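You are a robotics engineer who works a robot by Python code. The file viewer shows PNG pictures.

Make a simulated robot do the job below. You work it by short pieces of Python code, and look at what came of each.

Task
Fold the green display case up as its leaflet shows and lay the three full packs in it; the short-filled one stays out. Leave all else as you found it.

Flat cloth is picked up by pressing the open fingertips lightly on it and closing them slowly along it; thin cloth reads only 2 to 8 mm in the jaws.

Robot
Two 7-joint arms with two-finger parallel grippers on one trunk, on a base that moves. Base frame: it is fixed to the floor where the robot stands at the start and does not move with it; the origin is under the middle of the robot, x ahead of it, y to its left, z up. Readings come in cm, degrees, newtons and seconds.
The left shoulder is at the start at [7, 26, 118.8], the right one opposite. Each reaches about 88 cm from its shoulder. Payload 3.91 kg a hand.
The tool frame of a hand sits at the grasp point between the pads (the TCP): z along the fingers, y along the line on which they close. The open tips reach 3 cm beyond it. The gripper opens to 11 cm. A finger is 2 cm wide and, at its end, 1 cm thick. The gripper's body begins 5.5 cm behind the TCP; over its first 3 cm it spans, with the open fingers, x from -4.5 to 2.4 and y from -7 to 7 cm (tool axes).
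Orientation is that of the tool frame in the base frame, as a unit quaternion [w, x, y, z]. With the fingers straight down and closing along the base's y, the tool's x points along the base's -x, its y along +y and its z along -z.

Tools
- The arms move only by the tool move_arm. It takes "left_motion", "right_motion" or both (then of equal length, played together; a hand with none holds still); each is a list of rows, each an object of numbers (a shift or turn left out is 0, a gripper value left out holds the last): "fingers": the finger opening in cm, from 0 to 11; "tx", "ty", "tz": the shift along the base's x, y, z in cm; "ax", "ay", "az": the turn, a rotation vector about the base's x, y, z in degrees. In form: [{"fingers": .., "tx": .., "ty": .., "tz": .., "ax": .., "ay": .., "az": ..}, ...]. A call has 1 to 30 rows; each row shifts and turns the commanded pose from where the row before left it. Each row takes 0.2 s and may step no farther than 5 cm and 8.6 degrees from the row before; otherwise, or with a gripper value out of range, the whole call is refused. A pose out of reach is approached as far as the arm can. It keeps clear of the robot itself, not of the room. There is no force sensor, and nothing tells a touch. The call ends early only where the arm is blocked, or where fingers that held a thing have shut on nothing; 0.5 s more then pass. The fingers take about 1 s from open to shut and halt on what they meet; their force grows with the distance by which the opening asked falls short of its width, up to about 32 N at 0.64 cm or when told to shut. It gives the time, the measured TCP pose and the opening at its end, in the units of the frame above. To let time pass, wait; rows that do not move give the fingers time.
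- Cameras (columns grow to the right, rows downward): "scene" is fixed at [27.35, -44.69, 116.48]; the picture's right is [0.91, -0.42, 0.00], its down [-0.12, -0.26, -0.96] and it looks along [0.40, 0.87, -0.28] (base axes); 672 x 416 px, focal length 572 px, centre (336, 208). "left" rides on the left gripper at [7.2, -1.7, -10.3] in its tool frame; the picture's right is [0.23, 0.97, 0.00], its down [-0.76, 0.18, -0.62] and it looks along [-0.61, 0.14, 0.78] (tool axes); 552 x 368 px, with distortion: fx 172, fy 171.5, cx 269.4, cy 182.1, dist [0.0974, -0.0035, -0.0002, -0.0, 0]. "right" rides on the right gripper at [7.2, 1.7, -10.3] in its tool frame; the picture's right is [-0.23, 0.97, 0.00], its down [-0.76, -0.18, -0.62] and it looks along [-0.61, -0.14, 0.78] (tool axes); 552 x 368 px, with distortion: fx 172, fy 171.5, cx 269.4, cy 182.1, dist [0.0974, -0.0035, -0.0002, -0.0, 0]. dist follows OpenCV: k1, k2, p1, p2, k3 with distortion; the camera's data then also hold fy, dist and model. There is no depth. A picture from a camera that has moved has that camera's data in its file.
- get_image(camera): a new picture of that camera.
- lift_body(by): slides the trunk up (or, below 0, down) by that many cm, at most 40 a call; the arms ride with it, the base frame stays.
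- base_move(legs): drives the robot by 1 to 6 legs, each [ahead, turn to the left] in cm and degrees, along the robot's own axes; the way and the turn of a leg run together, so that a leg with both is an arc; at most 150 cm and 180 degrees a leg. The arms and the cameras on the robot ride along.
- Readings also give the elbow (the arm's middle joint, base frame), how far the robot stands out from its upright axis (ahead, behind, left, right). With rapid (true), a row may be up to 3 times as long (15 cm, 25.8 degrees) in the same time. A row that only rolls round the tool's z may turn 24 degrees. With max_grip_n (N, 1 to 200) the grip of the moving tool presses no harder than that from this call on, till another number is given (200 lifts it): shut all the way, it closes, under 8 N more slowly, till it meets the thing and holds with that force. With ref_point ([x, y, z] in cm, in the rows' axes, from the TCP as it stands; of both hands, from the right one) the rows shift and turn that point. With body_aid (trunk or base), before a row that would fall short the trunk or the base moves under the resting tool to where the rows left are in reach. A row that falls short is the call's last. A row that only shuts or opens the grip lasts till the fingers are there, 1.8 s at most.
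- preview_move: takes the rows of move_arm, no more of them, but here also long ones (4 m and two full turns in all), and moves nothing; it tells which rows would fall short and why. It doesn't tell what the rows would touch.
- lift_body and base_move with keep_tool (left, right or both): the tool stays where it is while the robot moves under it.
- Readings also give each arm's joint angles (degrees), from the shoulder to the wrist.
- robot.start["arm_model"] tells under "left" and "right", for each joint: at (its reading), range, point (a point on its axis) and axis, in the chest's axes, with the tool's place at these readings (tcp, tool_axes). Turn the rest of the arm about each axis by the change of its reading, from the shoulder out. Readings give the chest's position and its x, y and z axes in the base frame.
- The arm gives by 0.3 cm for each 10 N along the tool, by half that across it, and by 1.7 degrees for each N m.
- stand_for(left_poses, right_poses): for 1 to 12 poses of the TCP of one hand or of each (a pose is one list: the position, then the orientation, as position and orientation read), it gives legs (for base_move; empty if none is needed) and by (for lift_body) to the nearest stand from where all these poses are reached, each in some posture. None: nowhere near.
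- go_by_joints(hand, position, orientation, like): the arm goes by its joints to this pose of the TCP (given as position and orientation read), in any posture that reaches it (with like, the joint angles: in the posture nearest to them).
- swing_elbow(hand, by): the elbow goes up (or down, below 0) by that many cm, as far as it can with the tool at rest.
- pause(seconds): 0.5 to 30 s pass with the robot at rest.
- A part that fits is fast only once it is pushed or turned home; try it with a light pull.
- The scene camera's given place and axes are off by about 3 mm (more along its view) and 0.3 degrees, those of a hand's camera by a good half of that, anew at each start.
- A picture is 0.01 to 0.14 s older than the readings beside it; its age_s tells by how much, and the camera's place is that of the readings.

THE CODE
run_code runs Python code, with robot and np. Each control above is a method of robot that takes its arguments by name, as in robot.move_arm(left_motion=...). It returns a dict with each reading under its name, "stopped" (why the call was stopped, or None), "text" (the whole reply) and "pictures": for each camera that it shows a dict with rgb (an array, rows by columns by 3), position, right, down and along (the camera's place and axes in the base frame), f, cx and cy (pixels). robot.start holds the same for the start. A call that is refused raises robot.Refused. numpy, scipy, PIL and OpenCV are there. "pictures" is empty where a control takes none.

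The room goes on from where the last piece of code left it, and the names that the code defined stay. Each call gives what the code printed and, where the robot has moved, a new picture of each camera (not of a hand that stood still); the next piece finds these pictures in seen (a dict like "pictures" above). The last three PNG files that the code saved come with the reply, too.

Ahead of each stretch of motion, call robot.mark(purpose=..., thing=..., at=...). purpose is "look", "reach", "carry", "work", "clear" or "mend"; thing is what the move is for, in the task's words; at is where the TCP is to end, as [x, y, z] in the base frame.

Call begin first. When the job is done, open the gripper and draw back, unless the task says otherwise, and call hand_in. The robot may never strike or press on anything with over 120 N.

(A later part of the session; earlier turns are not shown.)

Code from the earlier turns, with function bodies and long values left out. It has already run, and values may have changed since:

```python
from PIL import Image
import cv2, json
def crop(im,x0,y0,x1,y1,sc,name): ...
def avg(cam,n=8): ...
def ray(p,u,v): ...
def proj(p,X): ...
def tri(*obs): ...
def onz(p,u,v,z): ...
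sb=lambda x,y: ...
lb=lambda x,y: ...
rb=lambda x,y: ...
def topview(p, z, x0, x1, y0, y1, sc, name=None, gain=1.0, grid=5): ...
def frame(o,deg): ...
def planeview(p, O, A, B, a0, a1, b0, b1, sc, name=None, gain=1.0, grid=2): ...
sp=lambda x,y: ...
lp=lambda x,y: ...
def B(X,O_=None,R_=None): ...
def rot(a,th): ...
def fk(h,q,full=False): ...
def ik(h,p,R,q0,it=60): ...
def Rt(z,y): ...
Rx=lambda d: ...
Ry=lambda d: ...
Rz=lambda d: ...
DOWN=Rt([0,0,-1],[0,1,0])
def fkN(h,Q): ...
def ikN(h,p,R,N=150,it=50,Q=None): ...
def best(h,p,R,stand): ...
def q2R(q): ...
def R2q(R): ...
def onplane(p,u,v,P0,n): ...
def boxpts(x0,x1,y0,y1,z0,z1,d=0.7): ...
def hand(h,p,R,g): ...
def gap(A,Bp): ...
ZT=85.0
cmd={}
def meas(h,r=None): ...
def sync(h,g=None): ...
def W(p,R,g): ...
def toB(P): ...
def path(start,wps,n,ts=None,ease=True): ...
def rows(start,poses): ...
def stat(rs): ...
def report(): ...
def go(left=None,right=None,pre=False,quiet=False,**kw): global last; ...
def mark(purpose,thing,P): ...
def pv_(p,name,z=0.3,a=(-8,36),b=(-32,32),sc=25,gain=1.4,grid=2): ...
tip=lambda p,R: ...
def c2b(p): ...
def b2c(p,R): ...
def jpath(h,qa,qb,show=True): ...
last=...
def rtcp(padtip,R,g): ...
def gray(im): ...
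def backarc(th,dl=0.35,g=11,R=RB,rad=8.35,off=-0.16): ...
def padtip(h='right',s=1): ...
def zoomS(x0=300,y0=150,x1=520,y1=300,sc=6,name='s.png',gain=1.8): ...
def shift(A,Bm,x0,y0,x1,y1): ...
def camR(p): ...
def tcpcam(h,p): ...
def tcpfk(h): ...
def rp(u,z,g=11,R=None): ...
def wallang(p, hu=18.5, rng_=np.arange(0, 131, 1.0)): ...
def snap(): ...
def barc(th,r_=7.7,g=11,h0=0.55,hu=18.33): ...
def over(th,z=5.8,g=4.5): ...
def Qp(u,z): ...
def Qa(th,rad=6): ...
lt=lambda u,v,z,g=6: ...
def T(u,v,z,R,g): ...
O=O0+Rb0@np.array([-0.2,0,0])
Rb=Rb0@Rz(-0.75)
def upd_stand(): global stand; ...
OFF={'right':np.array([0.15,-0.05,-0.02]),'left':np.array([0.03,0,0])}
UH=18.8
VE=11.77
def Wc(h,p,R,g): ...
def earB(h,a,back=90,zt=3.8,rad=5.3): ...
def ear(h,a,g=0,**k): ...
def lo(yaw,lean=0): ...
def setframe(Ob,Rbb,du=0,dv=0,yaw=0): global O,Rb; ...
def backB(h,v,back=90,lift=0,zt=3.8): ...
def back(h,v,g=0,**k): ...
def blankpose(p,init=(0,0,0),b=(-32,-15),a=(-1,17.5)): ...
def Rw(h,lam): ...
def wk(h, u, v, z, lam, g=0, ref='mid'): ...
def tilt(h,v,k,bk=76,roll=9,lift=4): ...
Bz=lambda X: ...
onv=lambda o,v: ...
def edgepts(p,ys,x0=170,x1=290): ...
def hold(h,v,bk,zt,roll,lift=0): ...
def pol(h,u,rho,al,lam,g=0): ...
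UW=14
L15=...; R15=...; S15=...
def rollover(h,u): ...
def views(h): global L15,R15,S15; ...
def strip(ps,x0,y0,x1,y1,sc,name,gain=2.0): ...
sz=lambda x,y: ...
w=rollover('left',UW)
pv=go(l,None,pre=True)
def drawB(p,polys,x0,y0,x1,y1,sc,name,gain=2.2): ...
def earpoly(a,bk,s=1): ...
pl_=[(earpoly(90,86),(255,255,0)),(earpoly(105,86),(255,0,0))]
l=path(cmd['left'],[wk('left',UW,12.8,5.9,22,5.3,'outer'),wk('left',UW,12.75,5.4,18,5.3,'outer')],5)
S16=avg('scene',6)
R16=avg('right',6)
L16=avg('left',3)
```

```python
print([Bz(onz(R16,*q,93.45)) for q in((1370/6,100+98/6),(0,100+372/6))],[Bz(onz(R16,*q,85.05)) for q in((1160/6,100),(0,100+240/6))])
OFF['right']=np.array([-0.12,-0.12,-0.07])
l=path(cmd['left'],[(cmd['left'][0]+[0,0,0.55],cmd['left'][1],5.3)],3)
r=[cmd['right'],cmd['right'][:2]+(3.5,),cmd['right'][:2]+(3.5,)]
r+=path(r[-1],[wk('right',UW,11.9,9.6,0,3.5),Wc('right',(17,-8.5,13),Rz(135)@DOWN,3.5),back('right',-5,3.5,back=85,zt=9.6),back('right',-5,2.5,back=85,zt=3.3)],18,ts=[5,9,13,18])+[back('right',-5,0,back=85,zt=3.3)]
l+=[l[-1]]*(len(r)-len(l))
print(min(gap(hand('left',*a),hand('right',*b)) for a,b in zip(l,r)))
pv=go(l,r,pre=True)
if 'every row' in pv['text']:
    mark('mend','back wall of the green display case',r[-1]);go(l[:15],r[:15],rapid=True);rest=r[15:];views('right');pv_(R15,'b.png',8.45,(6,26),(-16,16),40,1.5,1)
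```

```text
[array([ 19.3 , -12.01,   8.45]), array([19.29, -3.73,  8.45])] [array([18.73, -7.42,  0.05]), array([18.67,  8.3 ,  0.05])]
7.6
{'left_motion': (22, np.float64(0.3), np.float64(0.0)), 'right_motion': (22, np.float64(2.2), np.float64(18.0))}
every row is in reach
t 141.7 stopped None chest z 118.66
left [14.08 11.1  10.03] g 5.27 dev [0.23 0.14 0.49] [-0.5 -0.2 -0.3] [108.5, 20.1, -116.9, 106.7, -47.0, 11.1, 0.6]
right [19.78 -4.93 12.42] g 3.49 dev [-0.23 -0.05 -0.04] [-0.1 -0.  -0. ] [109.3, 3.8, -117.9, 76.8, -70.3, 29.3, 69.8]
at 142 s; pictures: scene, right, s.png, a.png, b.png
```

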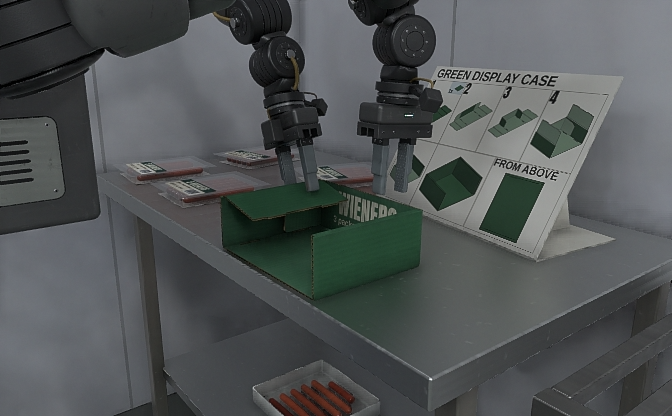

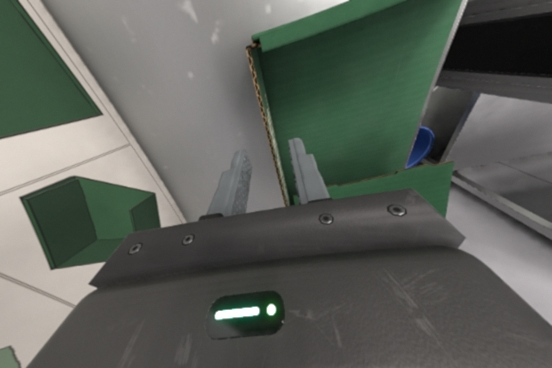

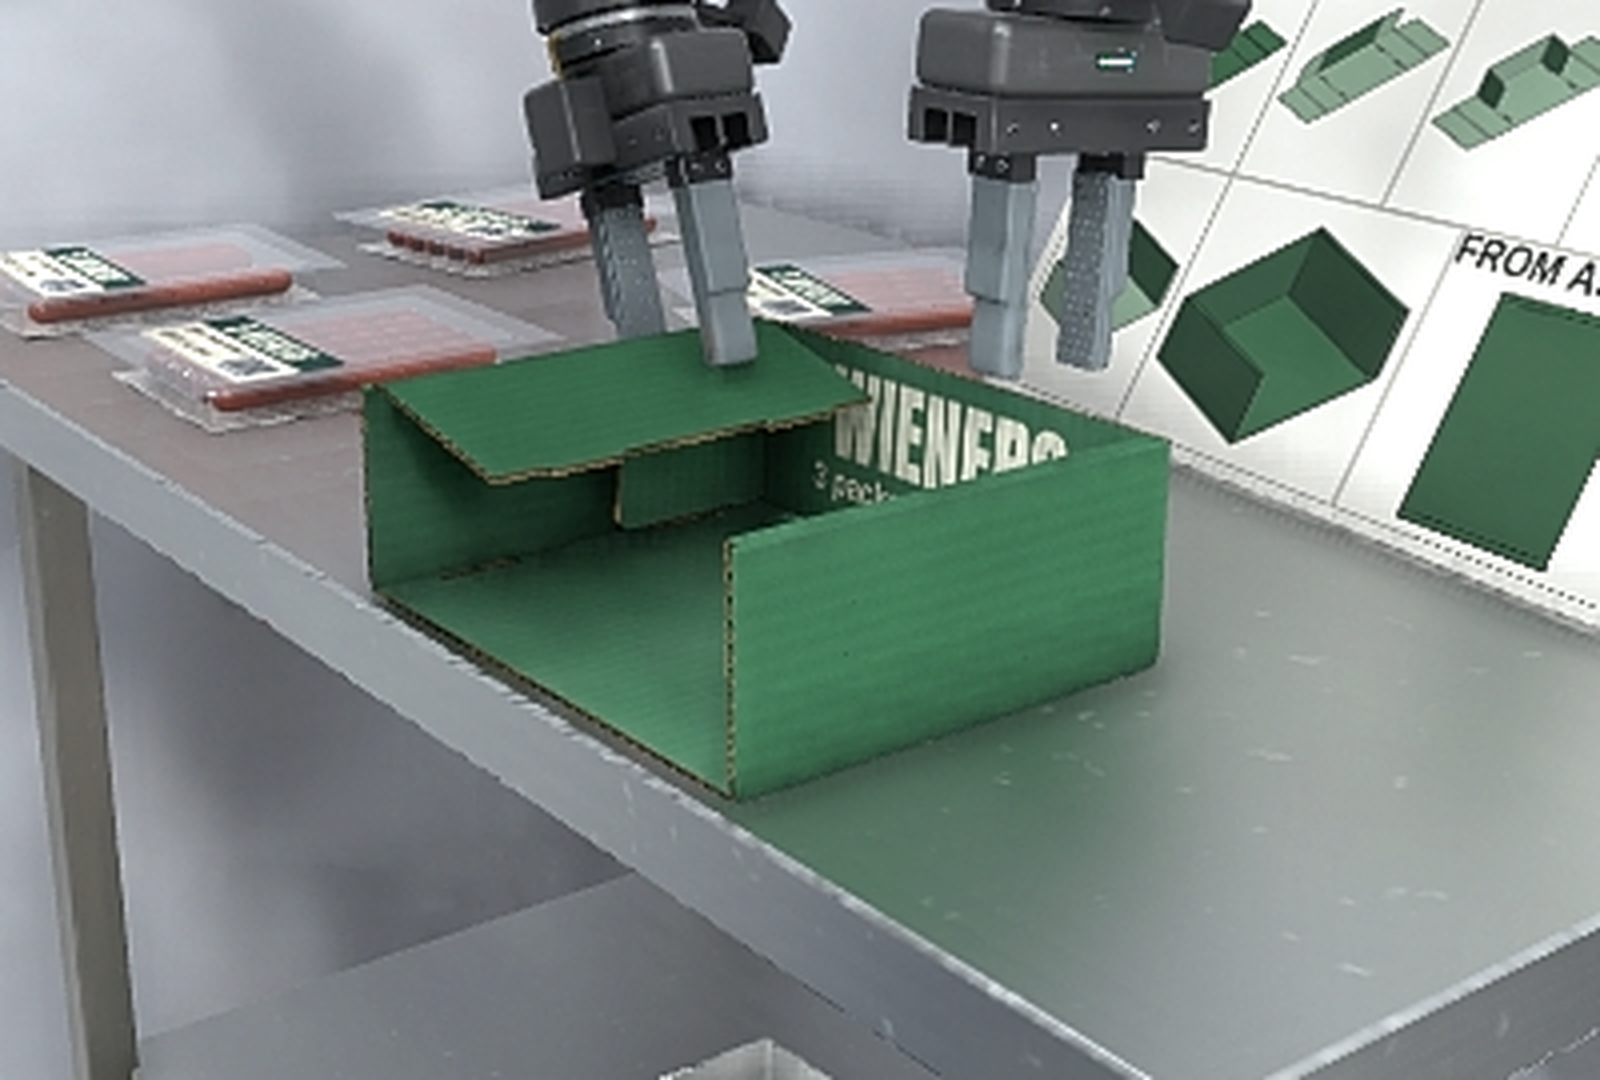

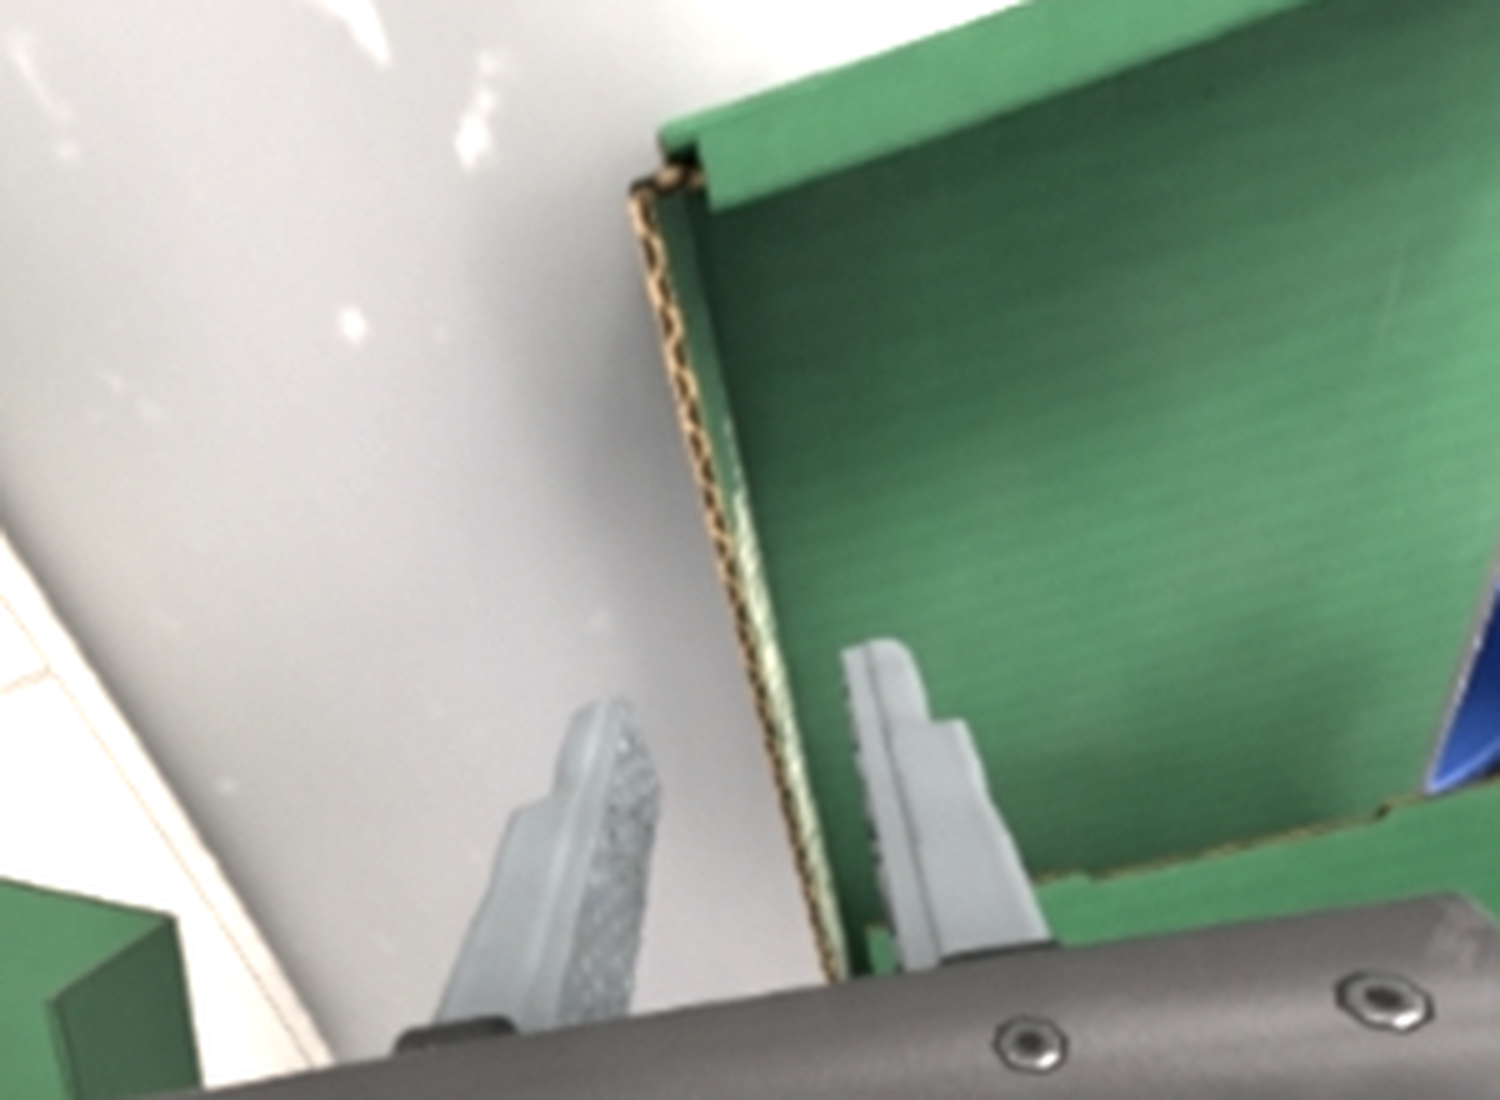

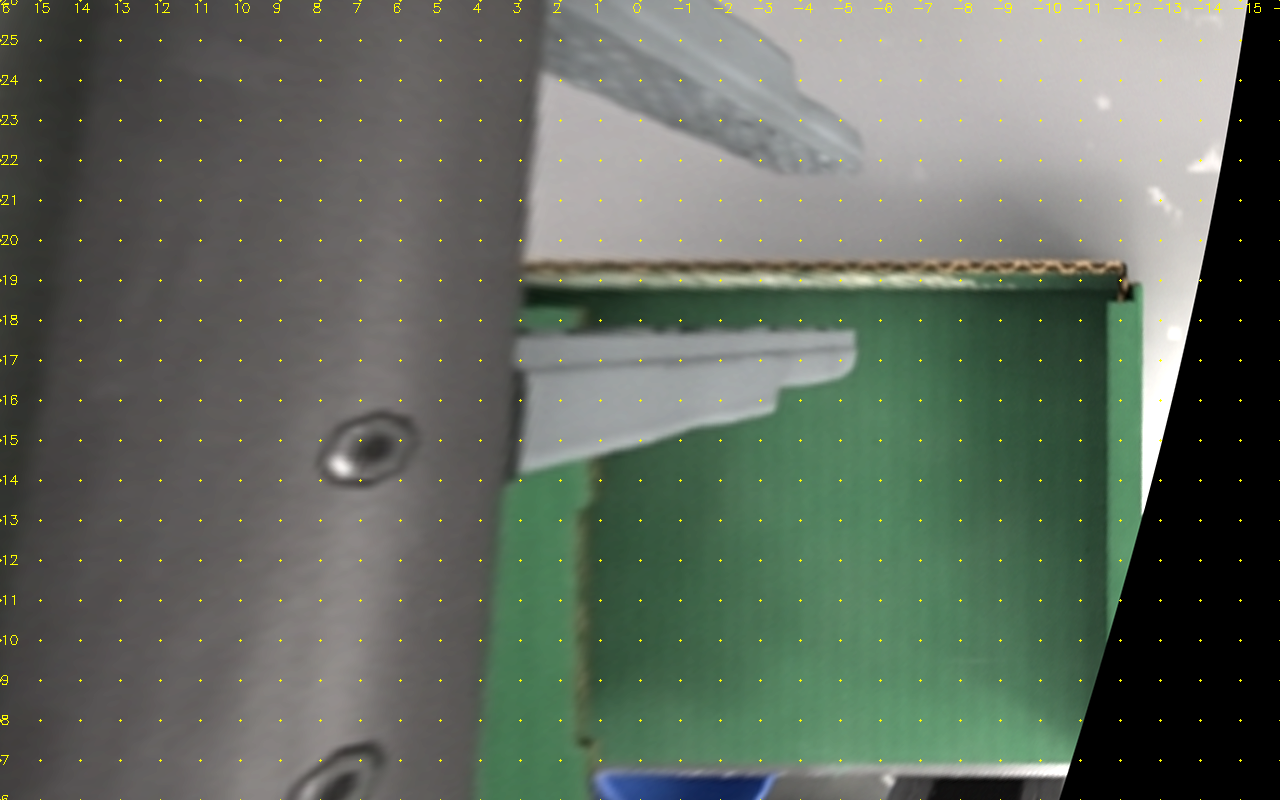

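```python
setframe(O.copy(),Rb.copy(),-0.03,-0.2,0);upd_stand();OFF['right']=np.array([-0.18,-0.08,-0.05]);OFF['left']=np.array([0.15,0.15,0.08])
r=path(cmd['right'],[back('right',-4.8,2.5,back=86,zt=3.3)],6)+[back('right',-4.8,0,back=86,zt=3.3)]
go(None,r,max_grip_n=200)
if 0.1<last['right_finger_gap']<0.5:
    l=path(cmd['left'],[wk('left',UW,12.8,6.5,28,5.3,'outer'),wk('left',UW,12.9,7.0,36,5.3,'outer')],7)
    HP=back('right',-4.8,0,back=89.7,zt=3.27)
    r=[cmd['right']]*2+path(cmd['right'],[HP],5)
    mark('mend','left flap of the green display case',l[-1]);go(l,r)
    S16=avg('scene',6);L16=avg('left',3);pl_=[(earpoly(90,89),(255,255,0))]
    drawB(S16,pl_,215,160,355,270,10,'a.png',2.6);crop(np.clip(L16['rgb']*1.7,0,255).astype(np.uint8),120,10,420,230,5,'c.png')
```

```text
t 144.2 stopped None chest z 118.66
left [14.2  11.19 10.  ] g 5.27 dev [0.32 0.04 0.46] [-0.5 -0.3 -0.2] [108.4, 20.0, -116.9, 106.6, -47.0, 11.0, 0.7]
right [19.3  -4.86  6.31] g 0.25 dev [-0.11 -0.14 -0.03] [0.3 0.  0.1] [102.9, 4.8, -118.3, 78.5, -66.8, 21.9, 71.4]
t 145.9 stopped None chest z 118.66
left [14.12 12.61 11.06] g 5.27 dev [0.27 0.24 0.16] [-0.2 -0.2 -0. ] [102.6, 33.7, -113.1, 110.9, -35.4, 10.3, -7.2]
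right [18.93 -4.79  6.31] g 0.25 dev [-0.09 -0.07 -0.01] [ 0.3  0.4 -0. ] [103.3, 6.4, -117.1, 83.3, -65.9, 16.8, 74.7]
at 146 s; pictures: scene, right, left, a.png, c.png
```

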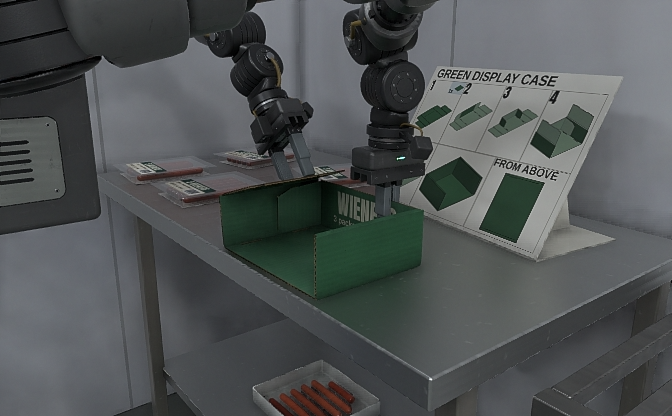

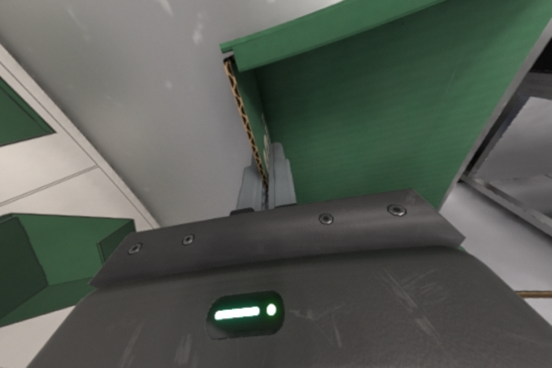

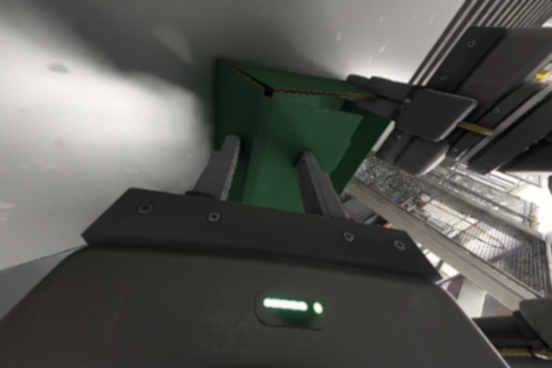

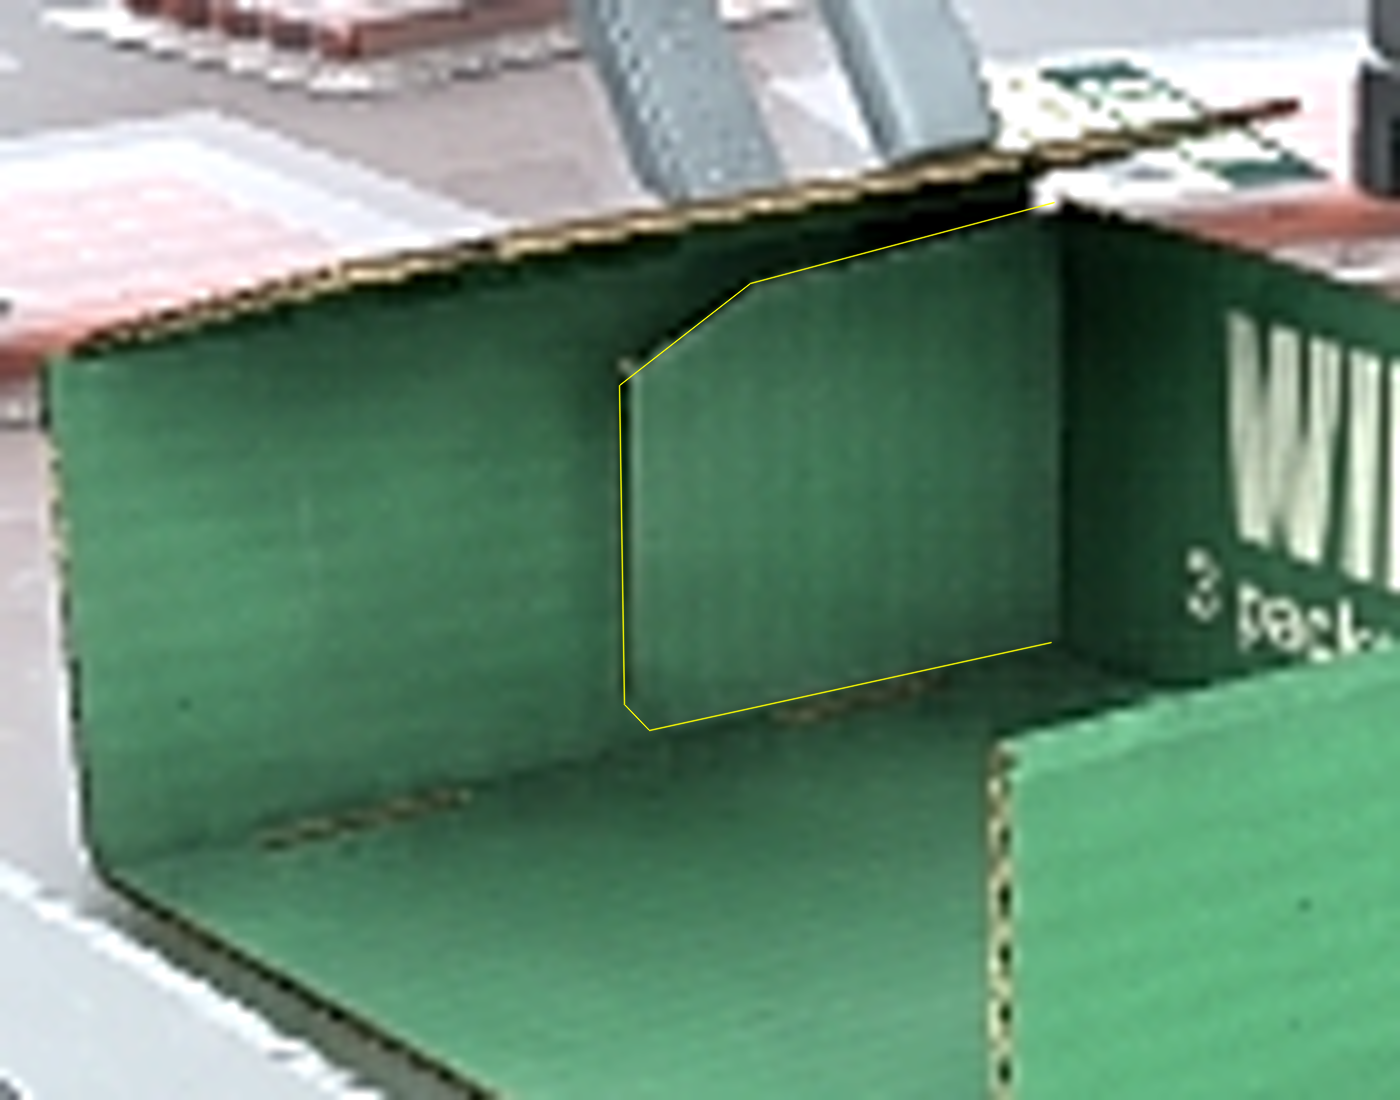

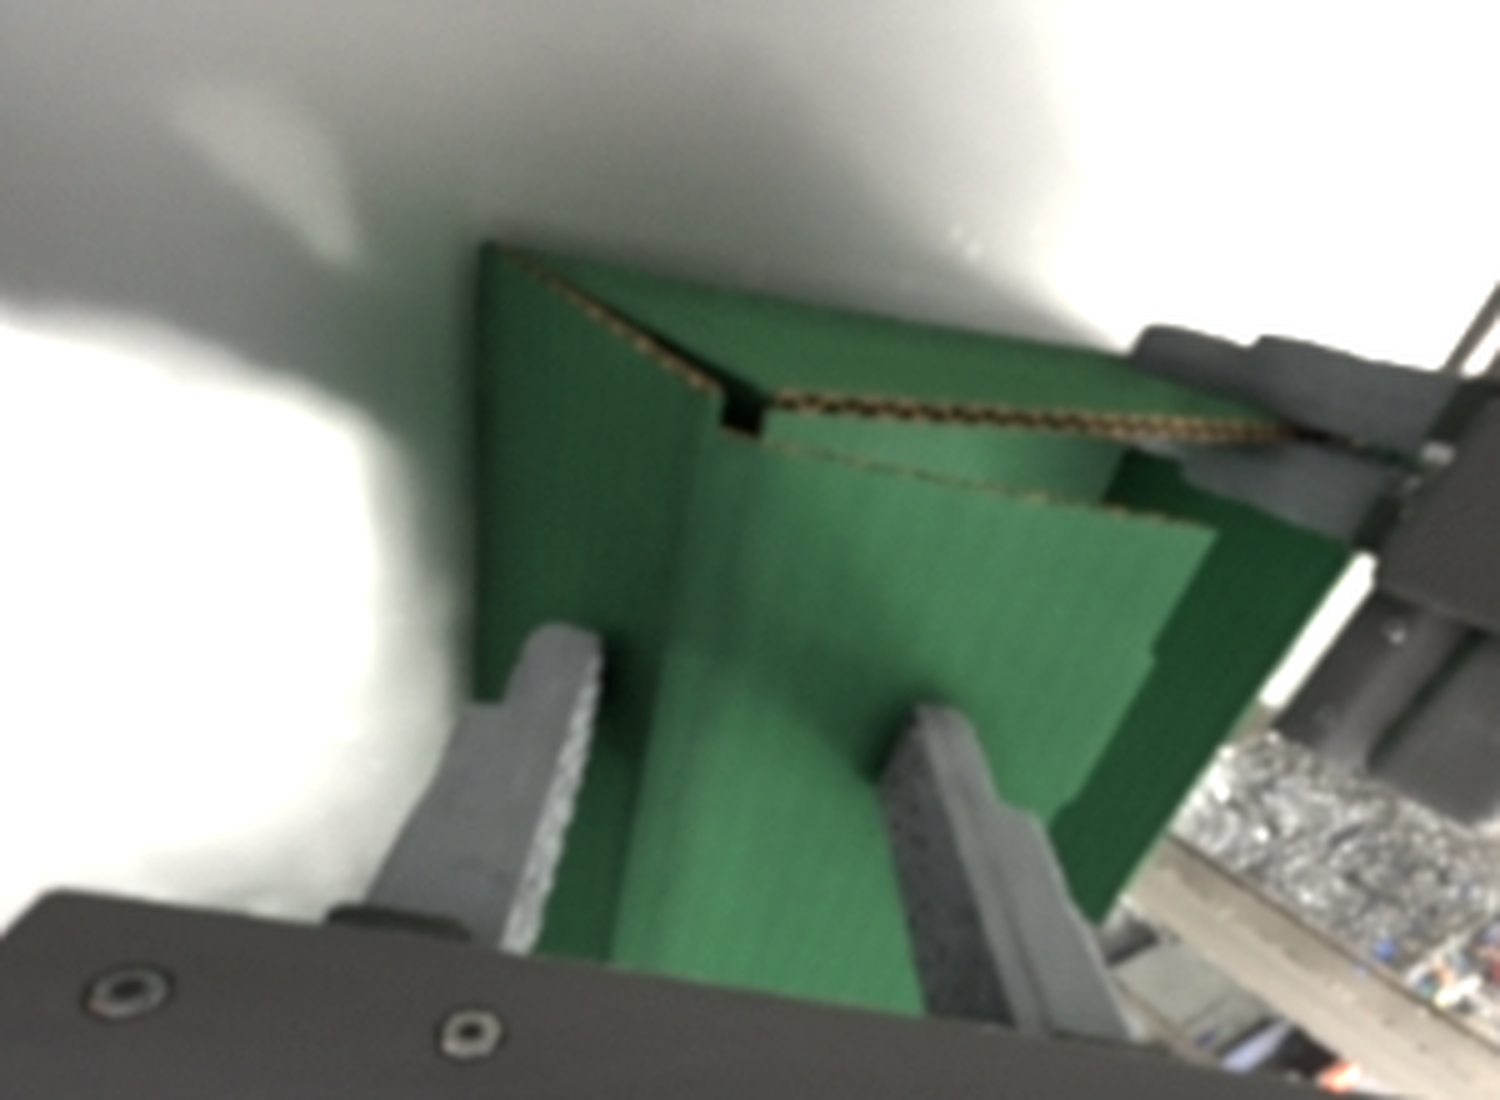

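```python
l=path(cmd['left'],[wk('left',UW,12.6,6.0,24,5.3,'outer'),wk('left',UW,12.45,5.0,14,5.3,'outer')],8)
mark('work','left flap of the green display case',wk('left',UW,11.8,1.0,0));go(l,None)
S16=avg('scene',4);drawB(S16,pl_,215,160,355,270,10,'b.png',2.6)
dz=(meas('left')[0]-cmd['left'][0])[2]
if dz<0.42:
    l=path(cmd['left'],[wk('left',UW,12.35,3.2,2,4.7,'outer'),wk('left',UW,12.3,2.0,0,2.8,'outer')],10,ts=[5.5,10])
    go(l,None)
    if last['stopped']: sync('left');sync('right')
views('left')
```

```text
t 147.8 stopped None chest z 118.83
left [14.   10.68  8.64] g 5.28 dev [0.15 0.22 0.17] [-0.5 -0.1 -0.1] [107.6, 16.3, -117.6, 104.8, -49.5, 10.7, 1.7]
right [18.9  -4.81  6.31] g 0.25 dev [-0.11 -0.09 -0.01] [0.3 0.4 0. ] [103.2, 6.4, -117.2, 83.3, -65.8, 16.6, 74.7]
t 150.4 stopped None chest z 118.84
left [14.1  10.76  5.26] g 2.92 dev [0.25 0.01 0.34] [-0.5 -0.1 -0. ] [106.6, 5.4, -121.8, 98.1, -57.6, 12.3, 3.9]
right [18.92 -4.74  6.39] g 0.25 dev [-0.09 -0.02  0.07] [ 0.3  0.2 -0.1] [103.1, 6.4, -117.2, 83.3, -65.8, 16.6, 74.8]
at 150 s; pictures: scene, left, b.png, s.png, a.png
```

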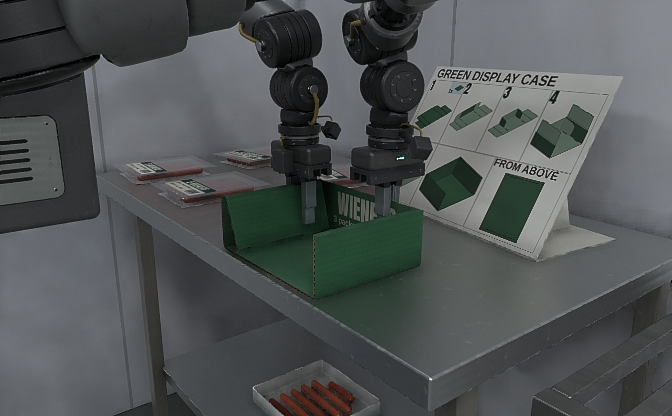

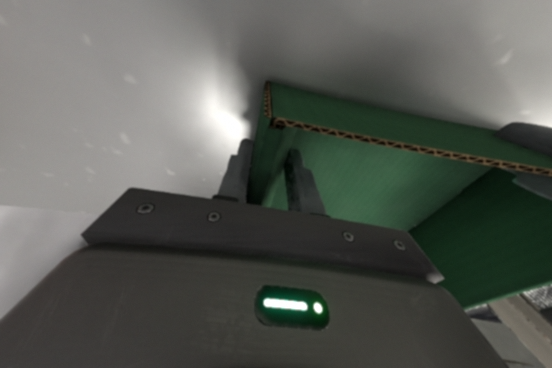

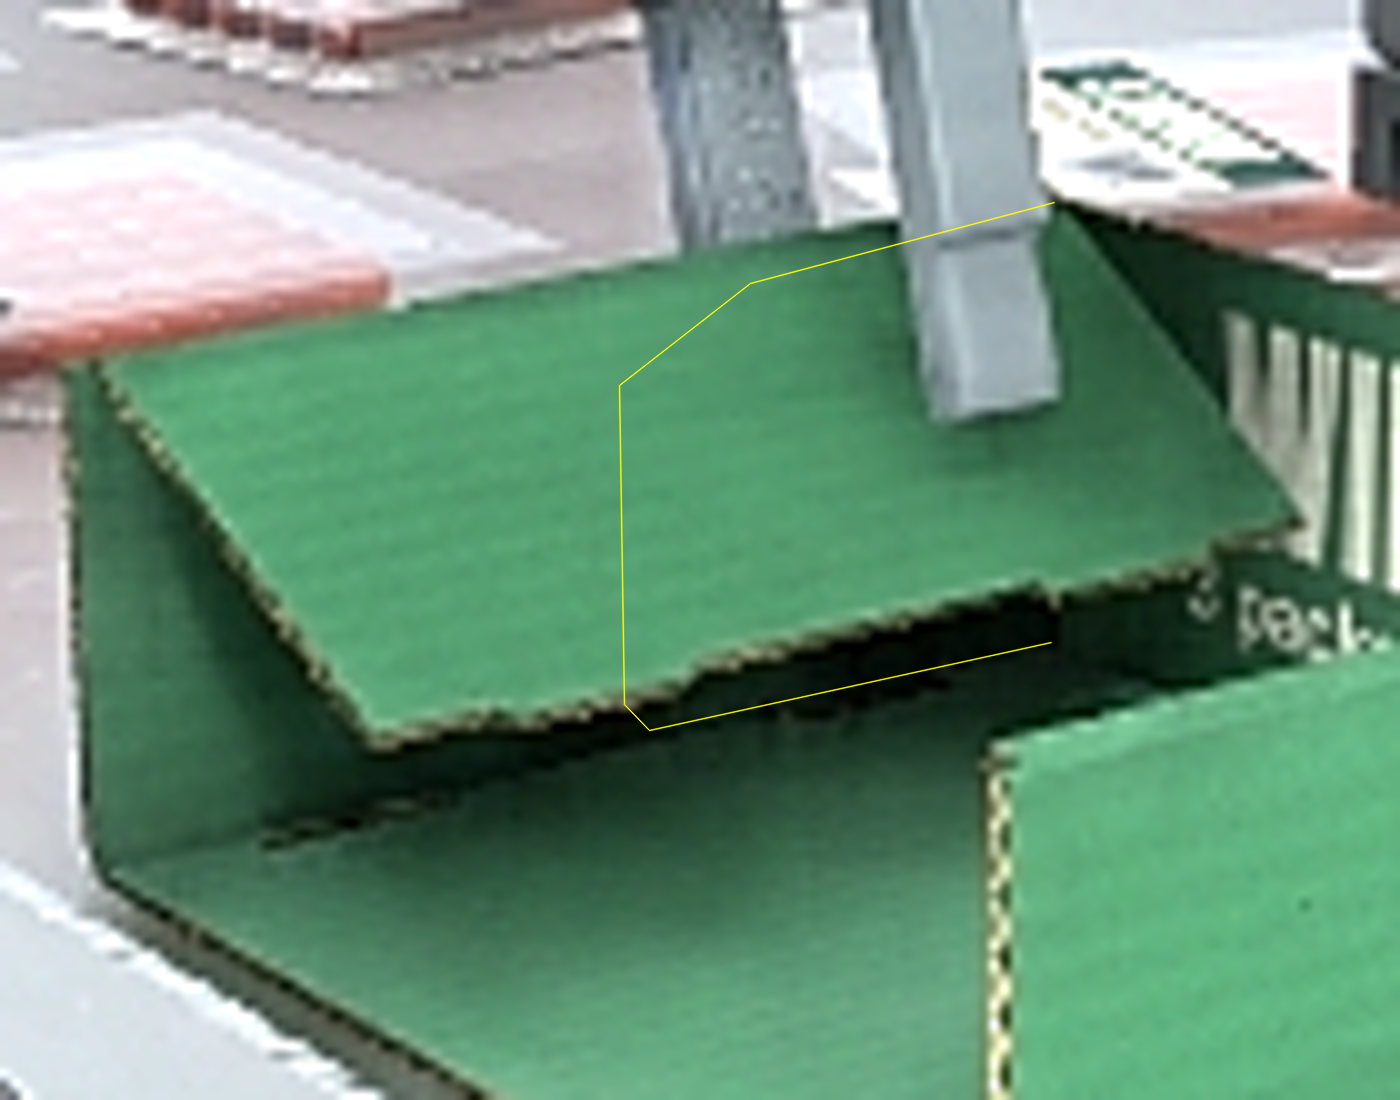

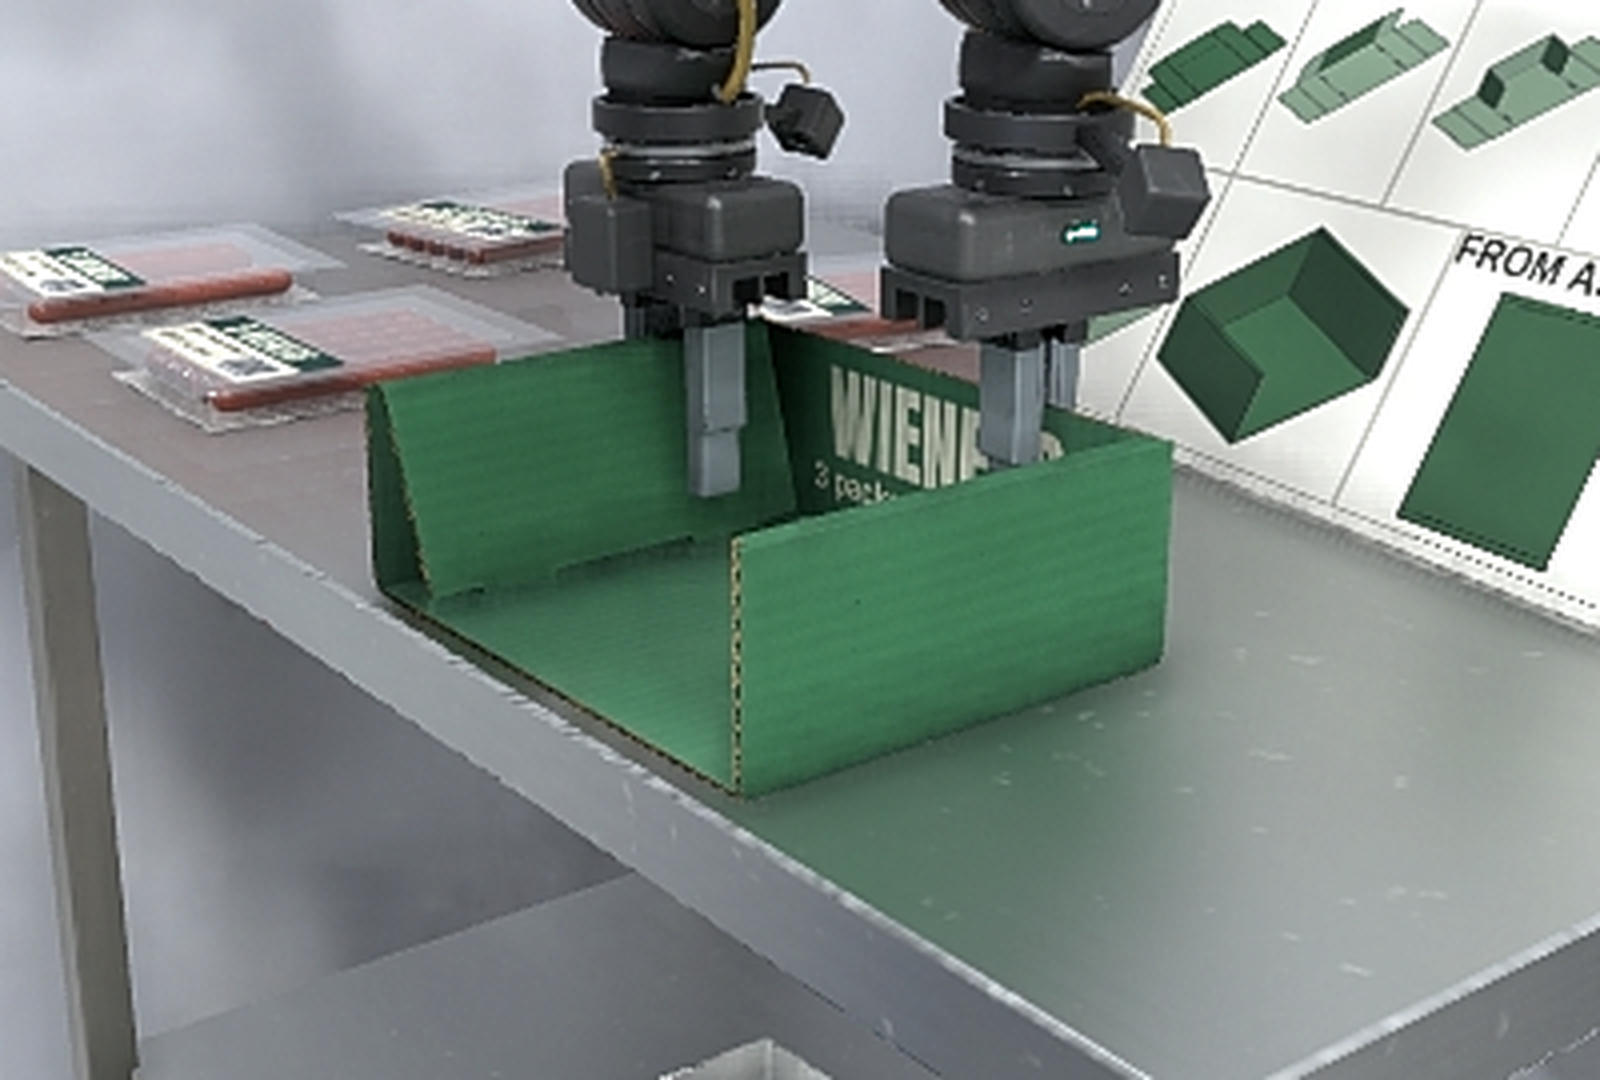

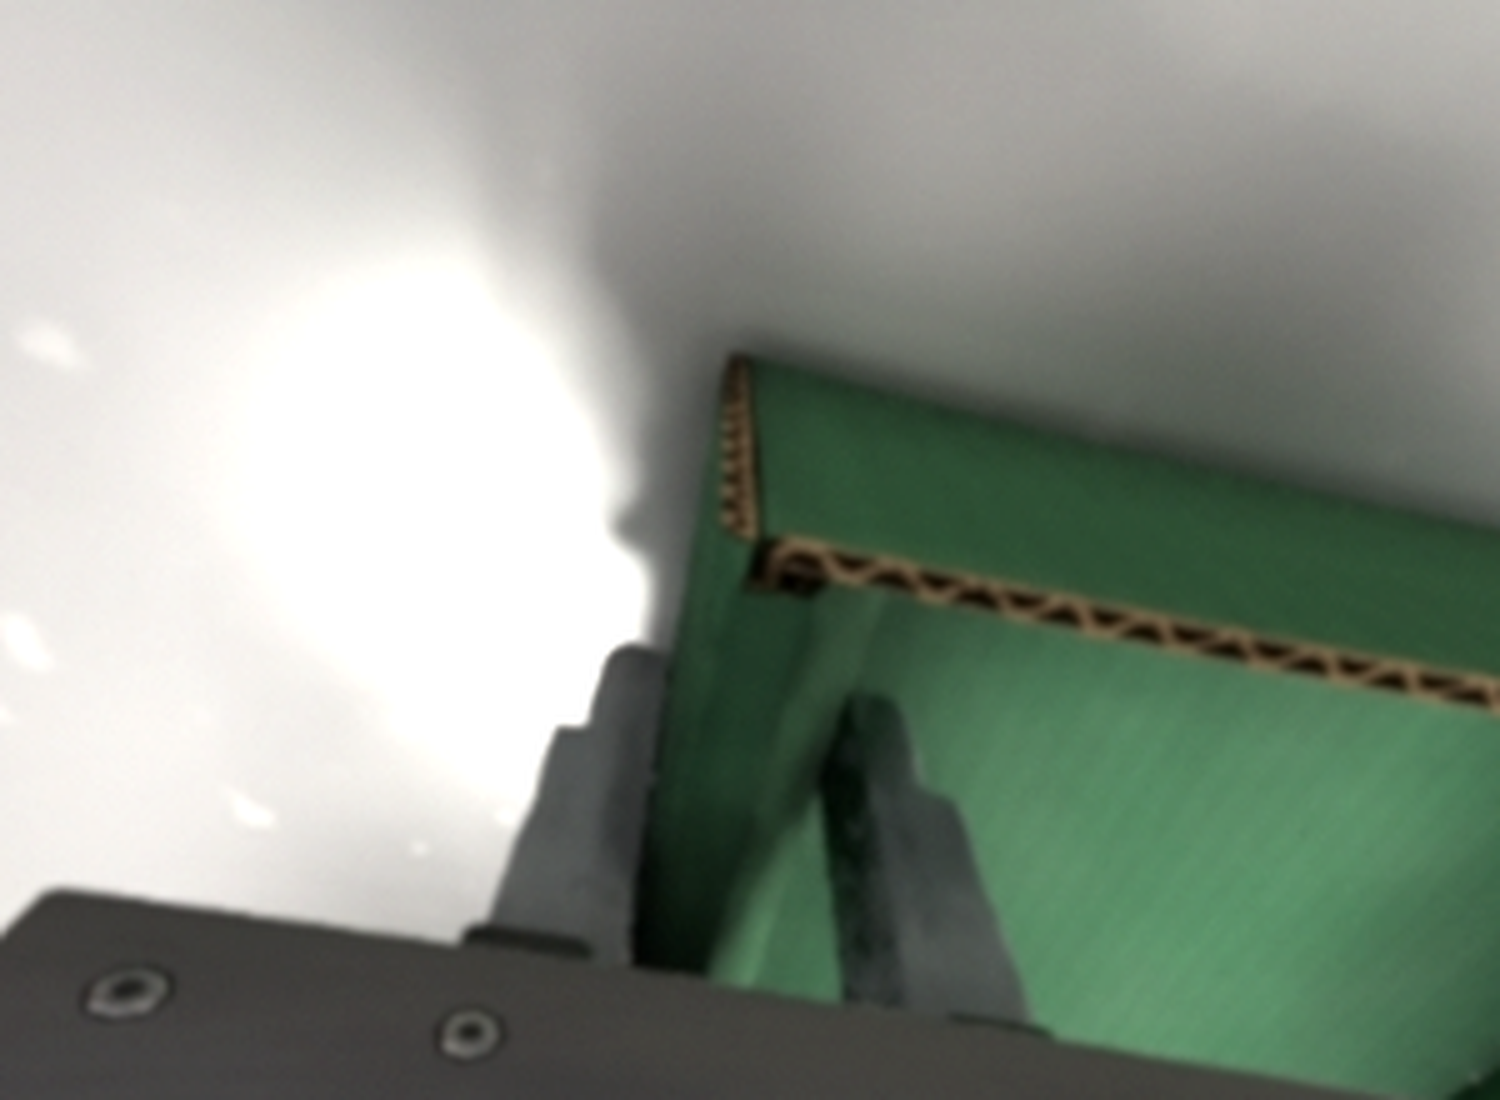

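```python
l=path(cmd['left'],[wk('left',UW,12.3,2.3,0,1.5,'outer'),wk('left',UW,11.83,2.3,0,0.5,'mid')],6,ts=[3,6]);l+=[l[-1]]
go(l,None);Sq0=avg('scene',4);Lq0=avg('left',3)
if last['stopped']: sync('left');sync('right')
elif last['left_finger_gap']<1.05:
    go(path(cmd['left'],[wk('left',UW,11.83,1.1,0,0.5,'mid')],5),None,max_grip_n=7);Sq1=avg('scene',4);Lq1=avg('left',3)
    go([wk('left',UW,11.8,1.1,0,3.5,'mid')],None,max_grip_n=200);Sq2=avg('scene',4);Lq2=avg('left',3)
    strip([Sq0,Sq1,Sq2],215,180,285,260,8,'a.png',2.5);strip([Lq0,Lq1,Lq2],225,75,320,215,6,'b.png')
```

```text
t 152.0 stopped None chest z 118.77
left [14.03 11.78  5.48] g 0.98 dev [0.18 0.1  0.26] [-0.7  0.2 -0. ] [107.7, 6.6, -123.0, 99.4, -56.4, 12.7, 3.7]
right [19.01 -4.74  6.35] g 0.25 dev [-0.   -0.02  0.03] [ 0.2  0.3 -0. ] [103.2, 6.3, -117.2, 83.3, -65.9, 16.7, 74.8]
t 153.3 stopped None chest z 118.77
left [14.07 11.77  4.38] g 0.99 dev [0.22 0.09 0.36] [ 0.   0.  -0.2] [106.5, 6.0, -123.5, 98.7, -56.3, 11.8, 3.5]
right [19.   -4.76  6.35] g 0.25 dev [-0.02 -0.04  0.03] [ 0.1  0.3 -0.1] [103.2, 6.3, -117.2, 83.3, -65.9, 16.6, 74.9]
t 154.1 stopped None chest z 118.77
left [14.12 11.9   4.08] g 3.45 dev [0.27 0.25 0.06] [-0.1  0.1 -0.2] [106.2, 6.1, -123.7, 98.7, -56.2, 11.5, 3.4]
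right [19.08 -4.79  6.5 ] g 0.25 dev [ 0.07 -0.07  0.18] [ 0.1  0.3 -0. ] [103.3, 6.5, -117.1, 83.4, -65.9, 16.6, 74.8]
at 154 s; pictures: scene, left, a.png, b.png
```

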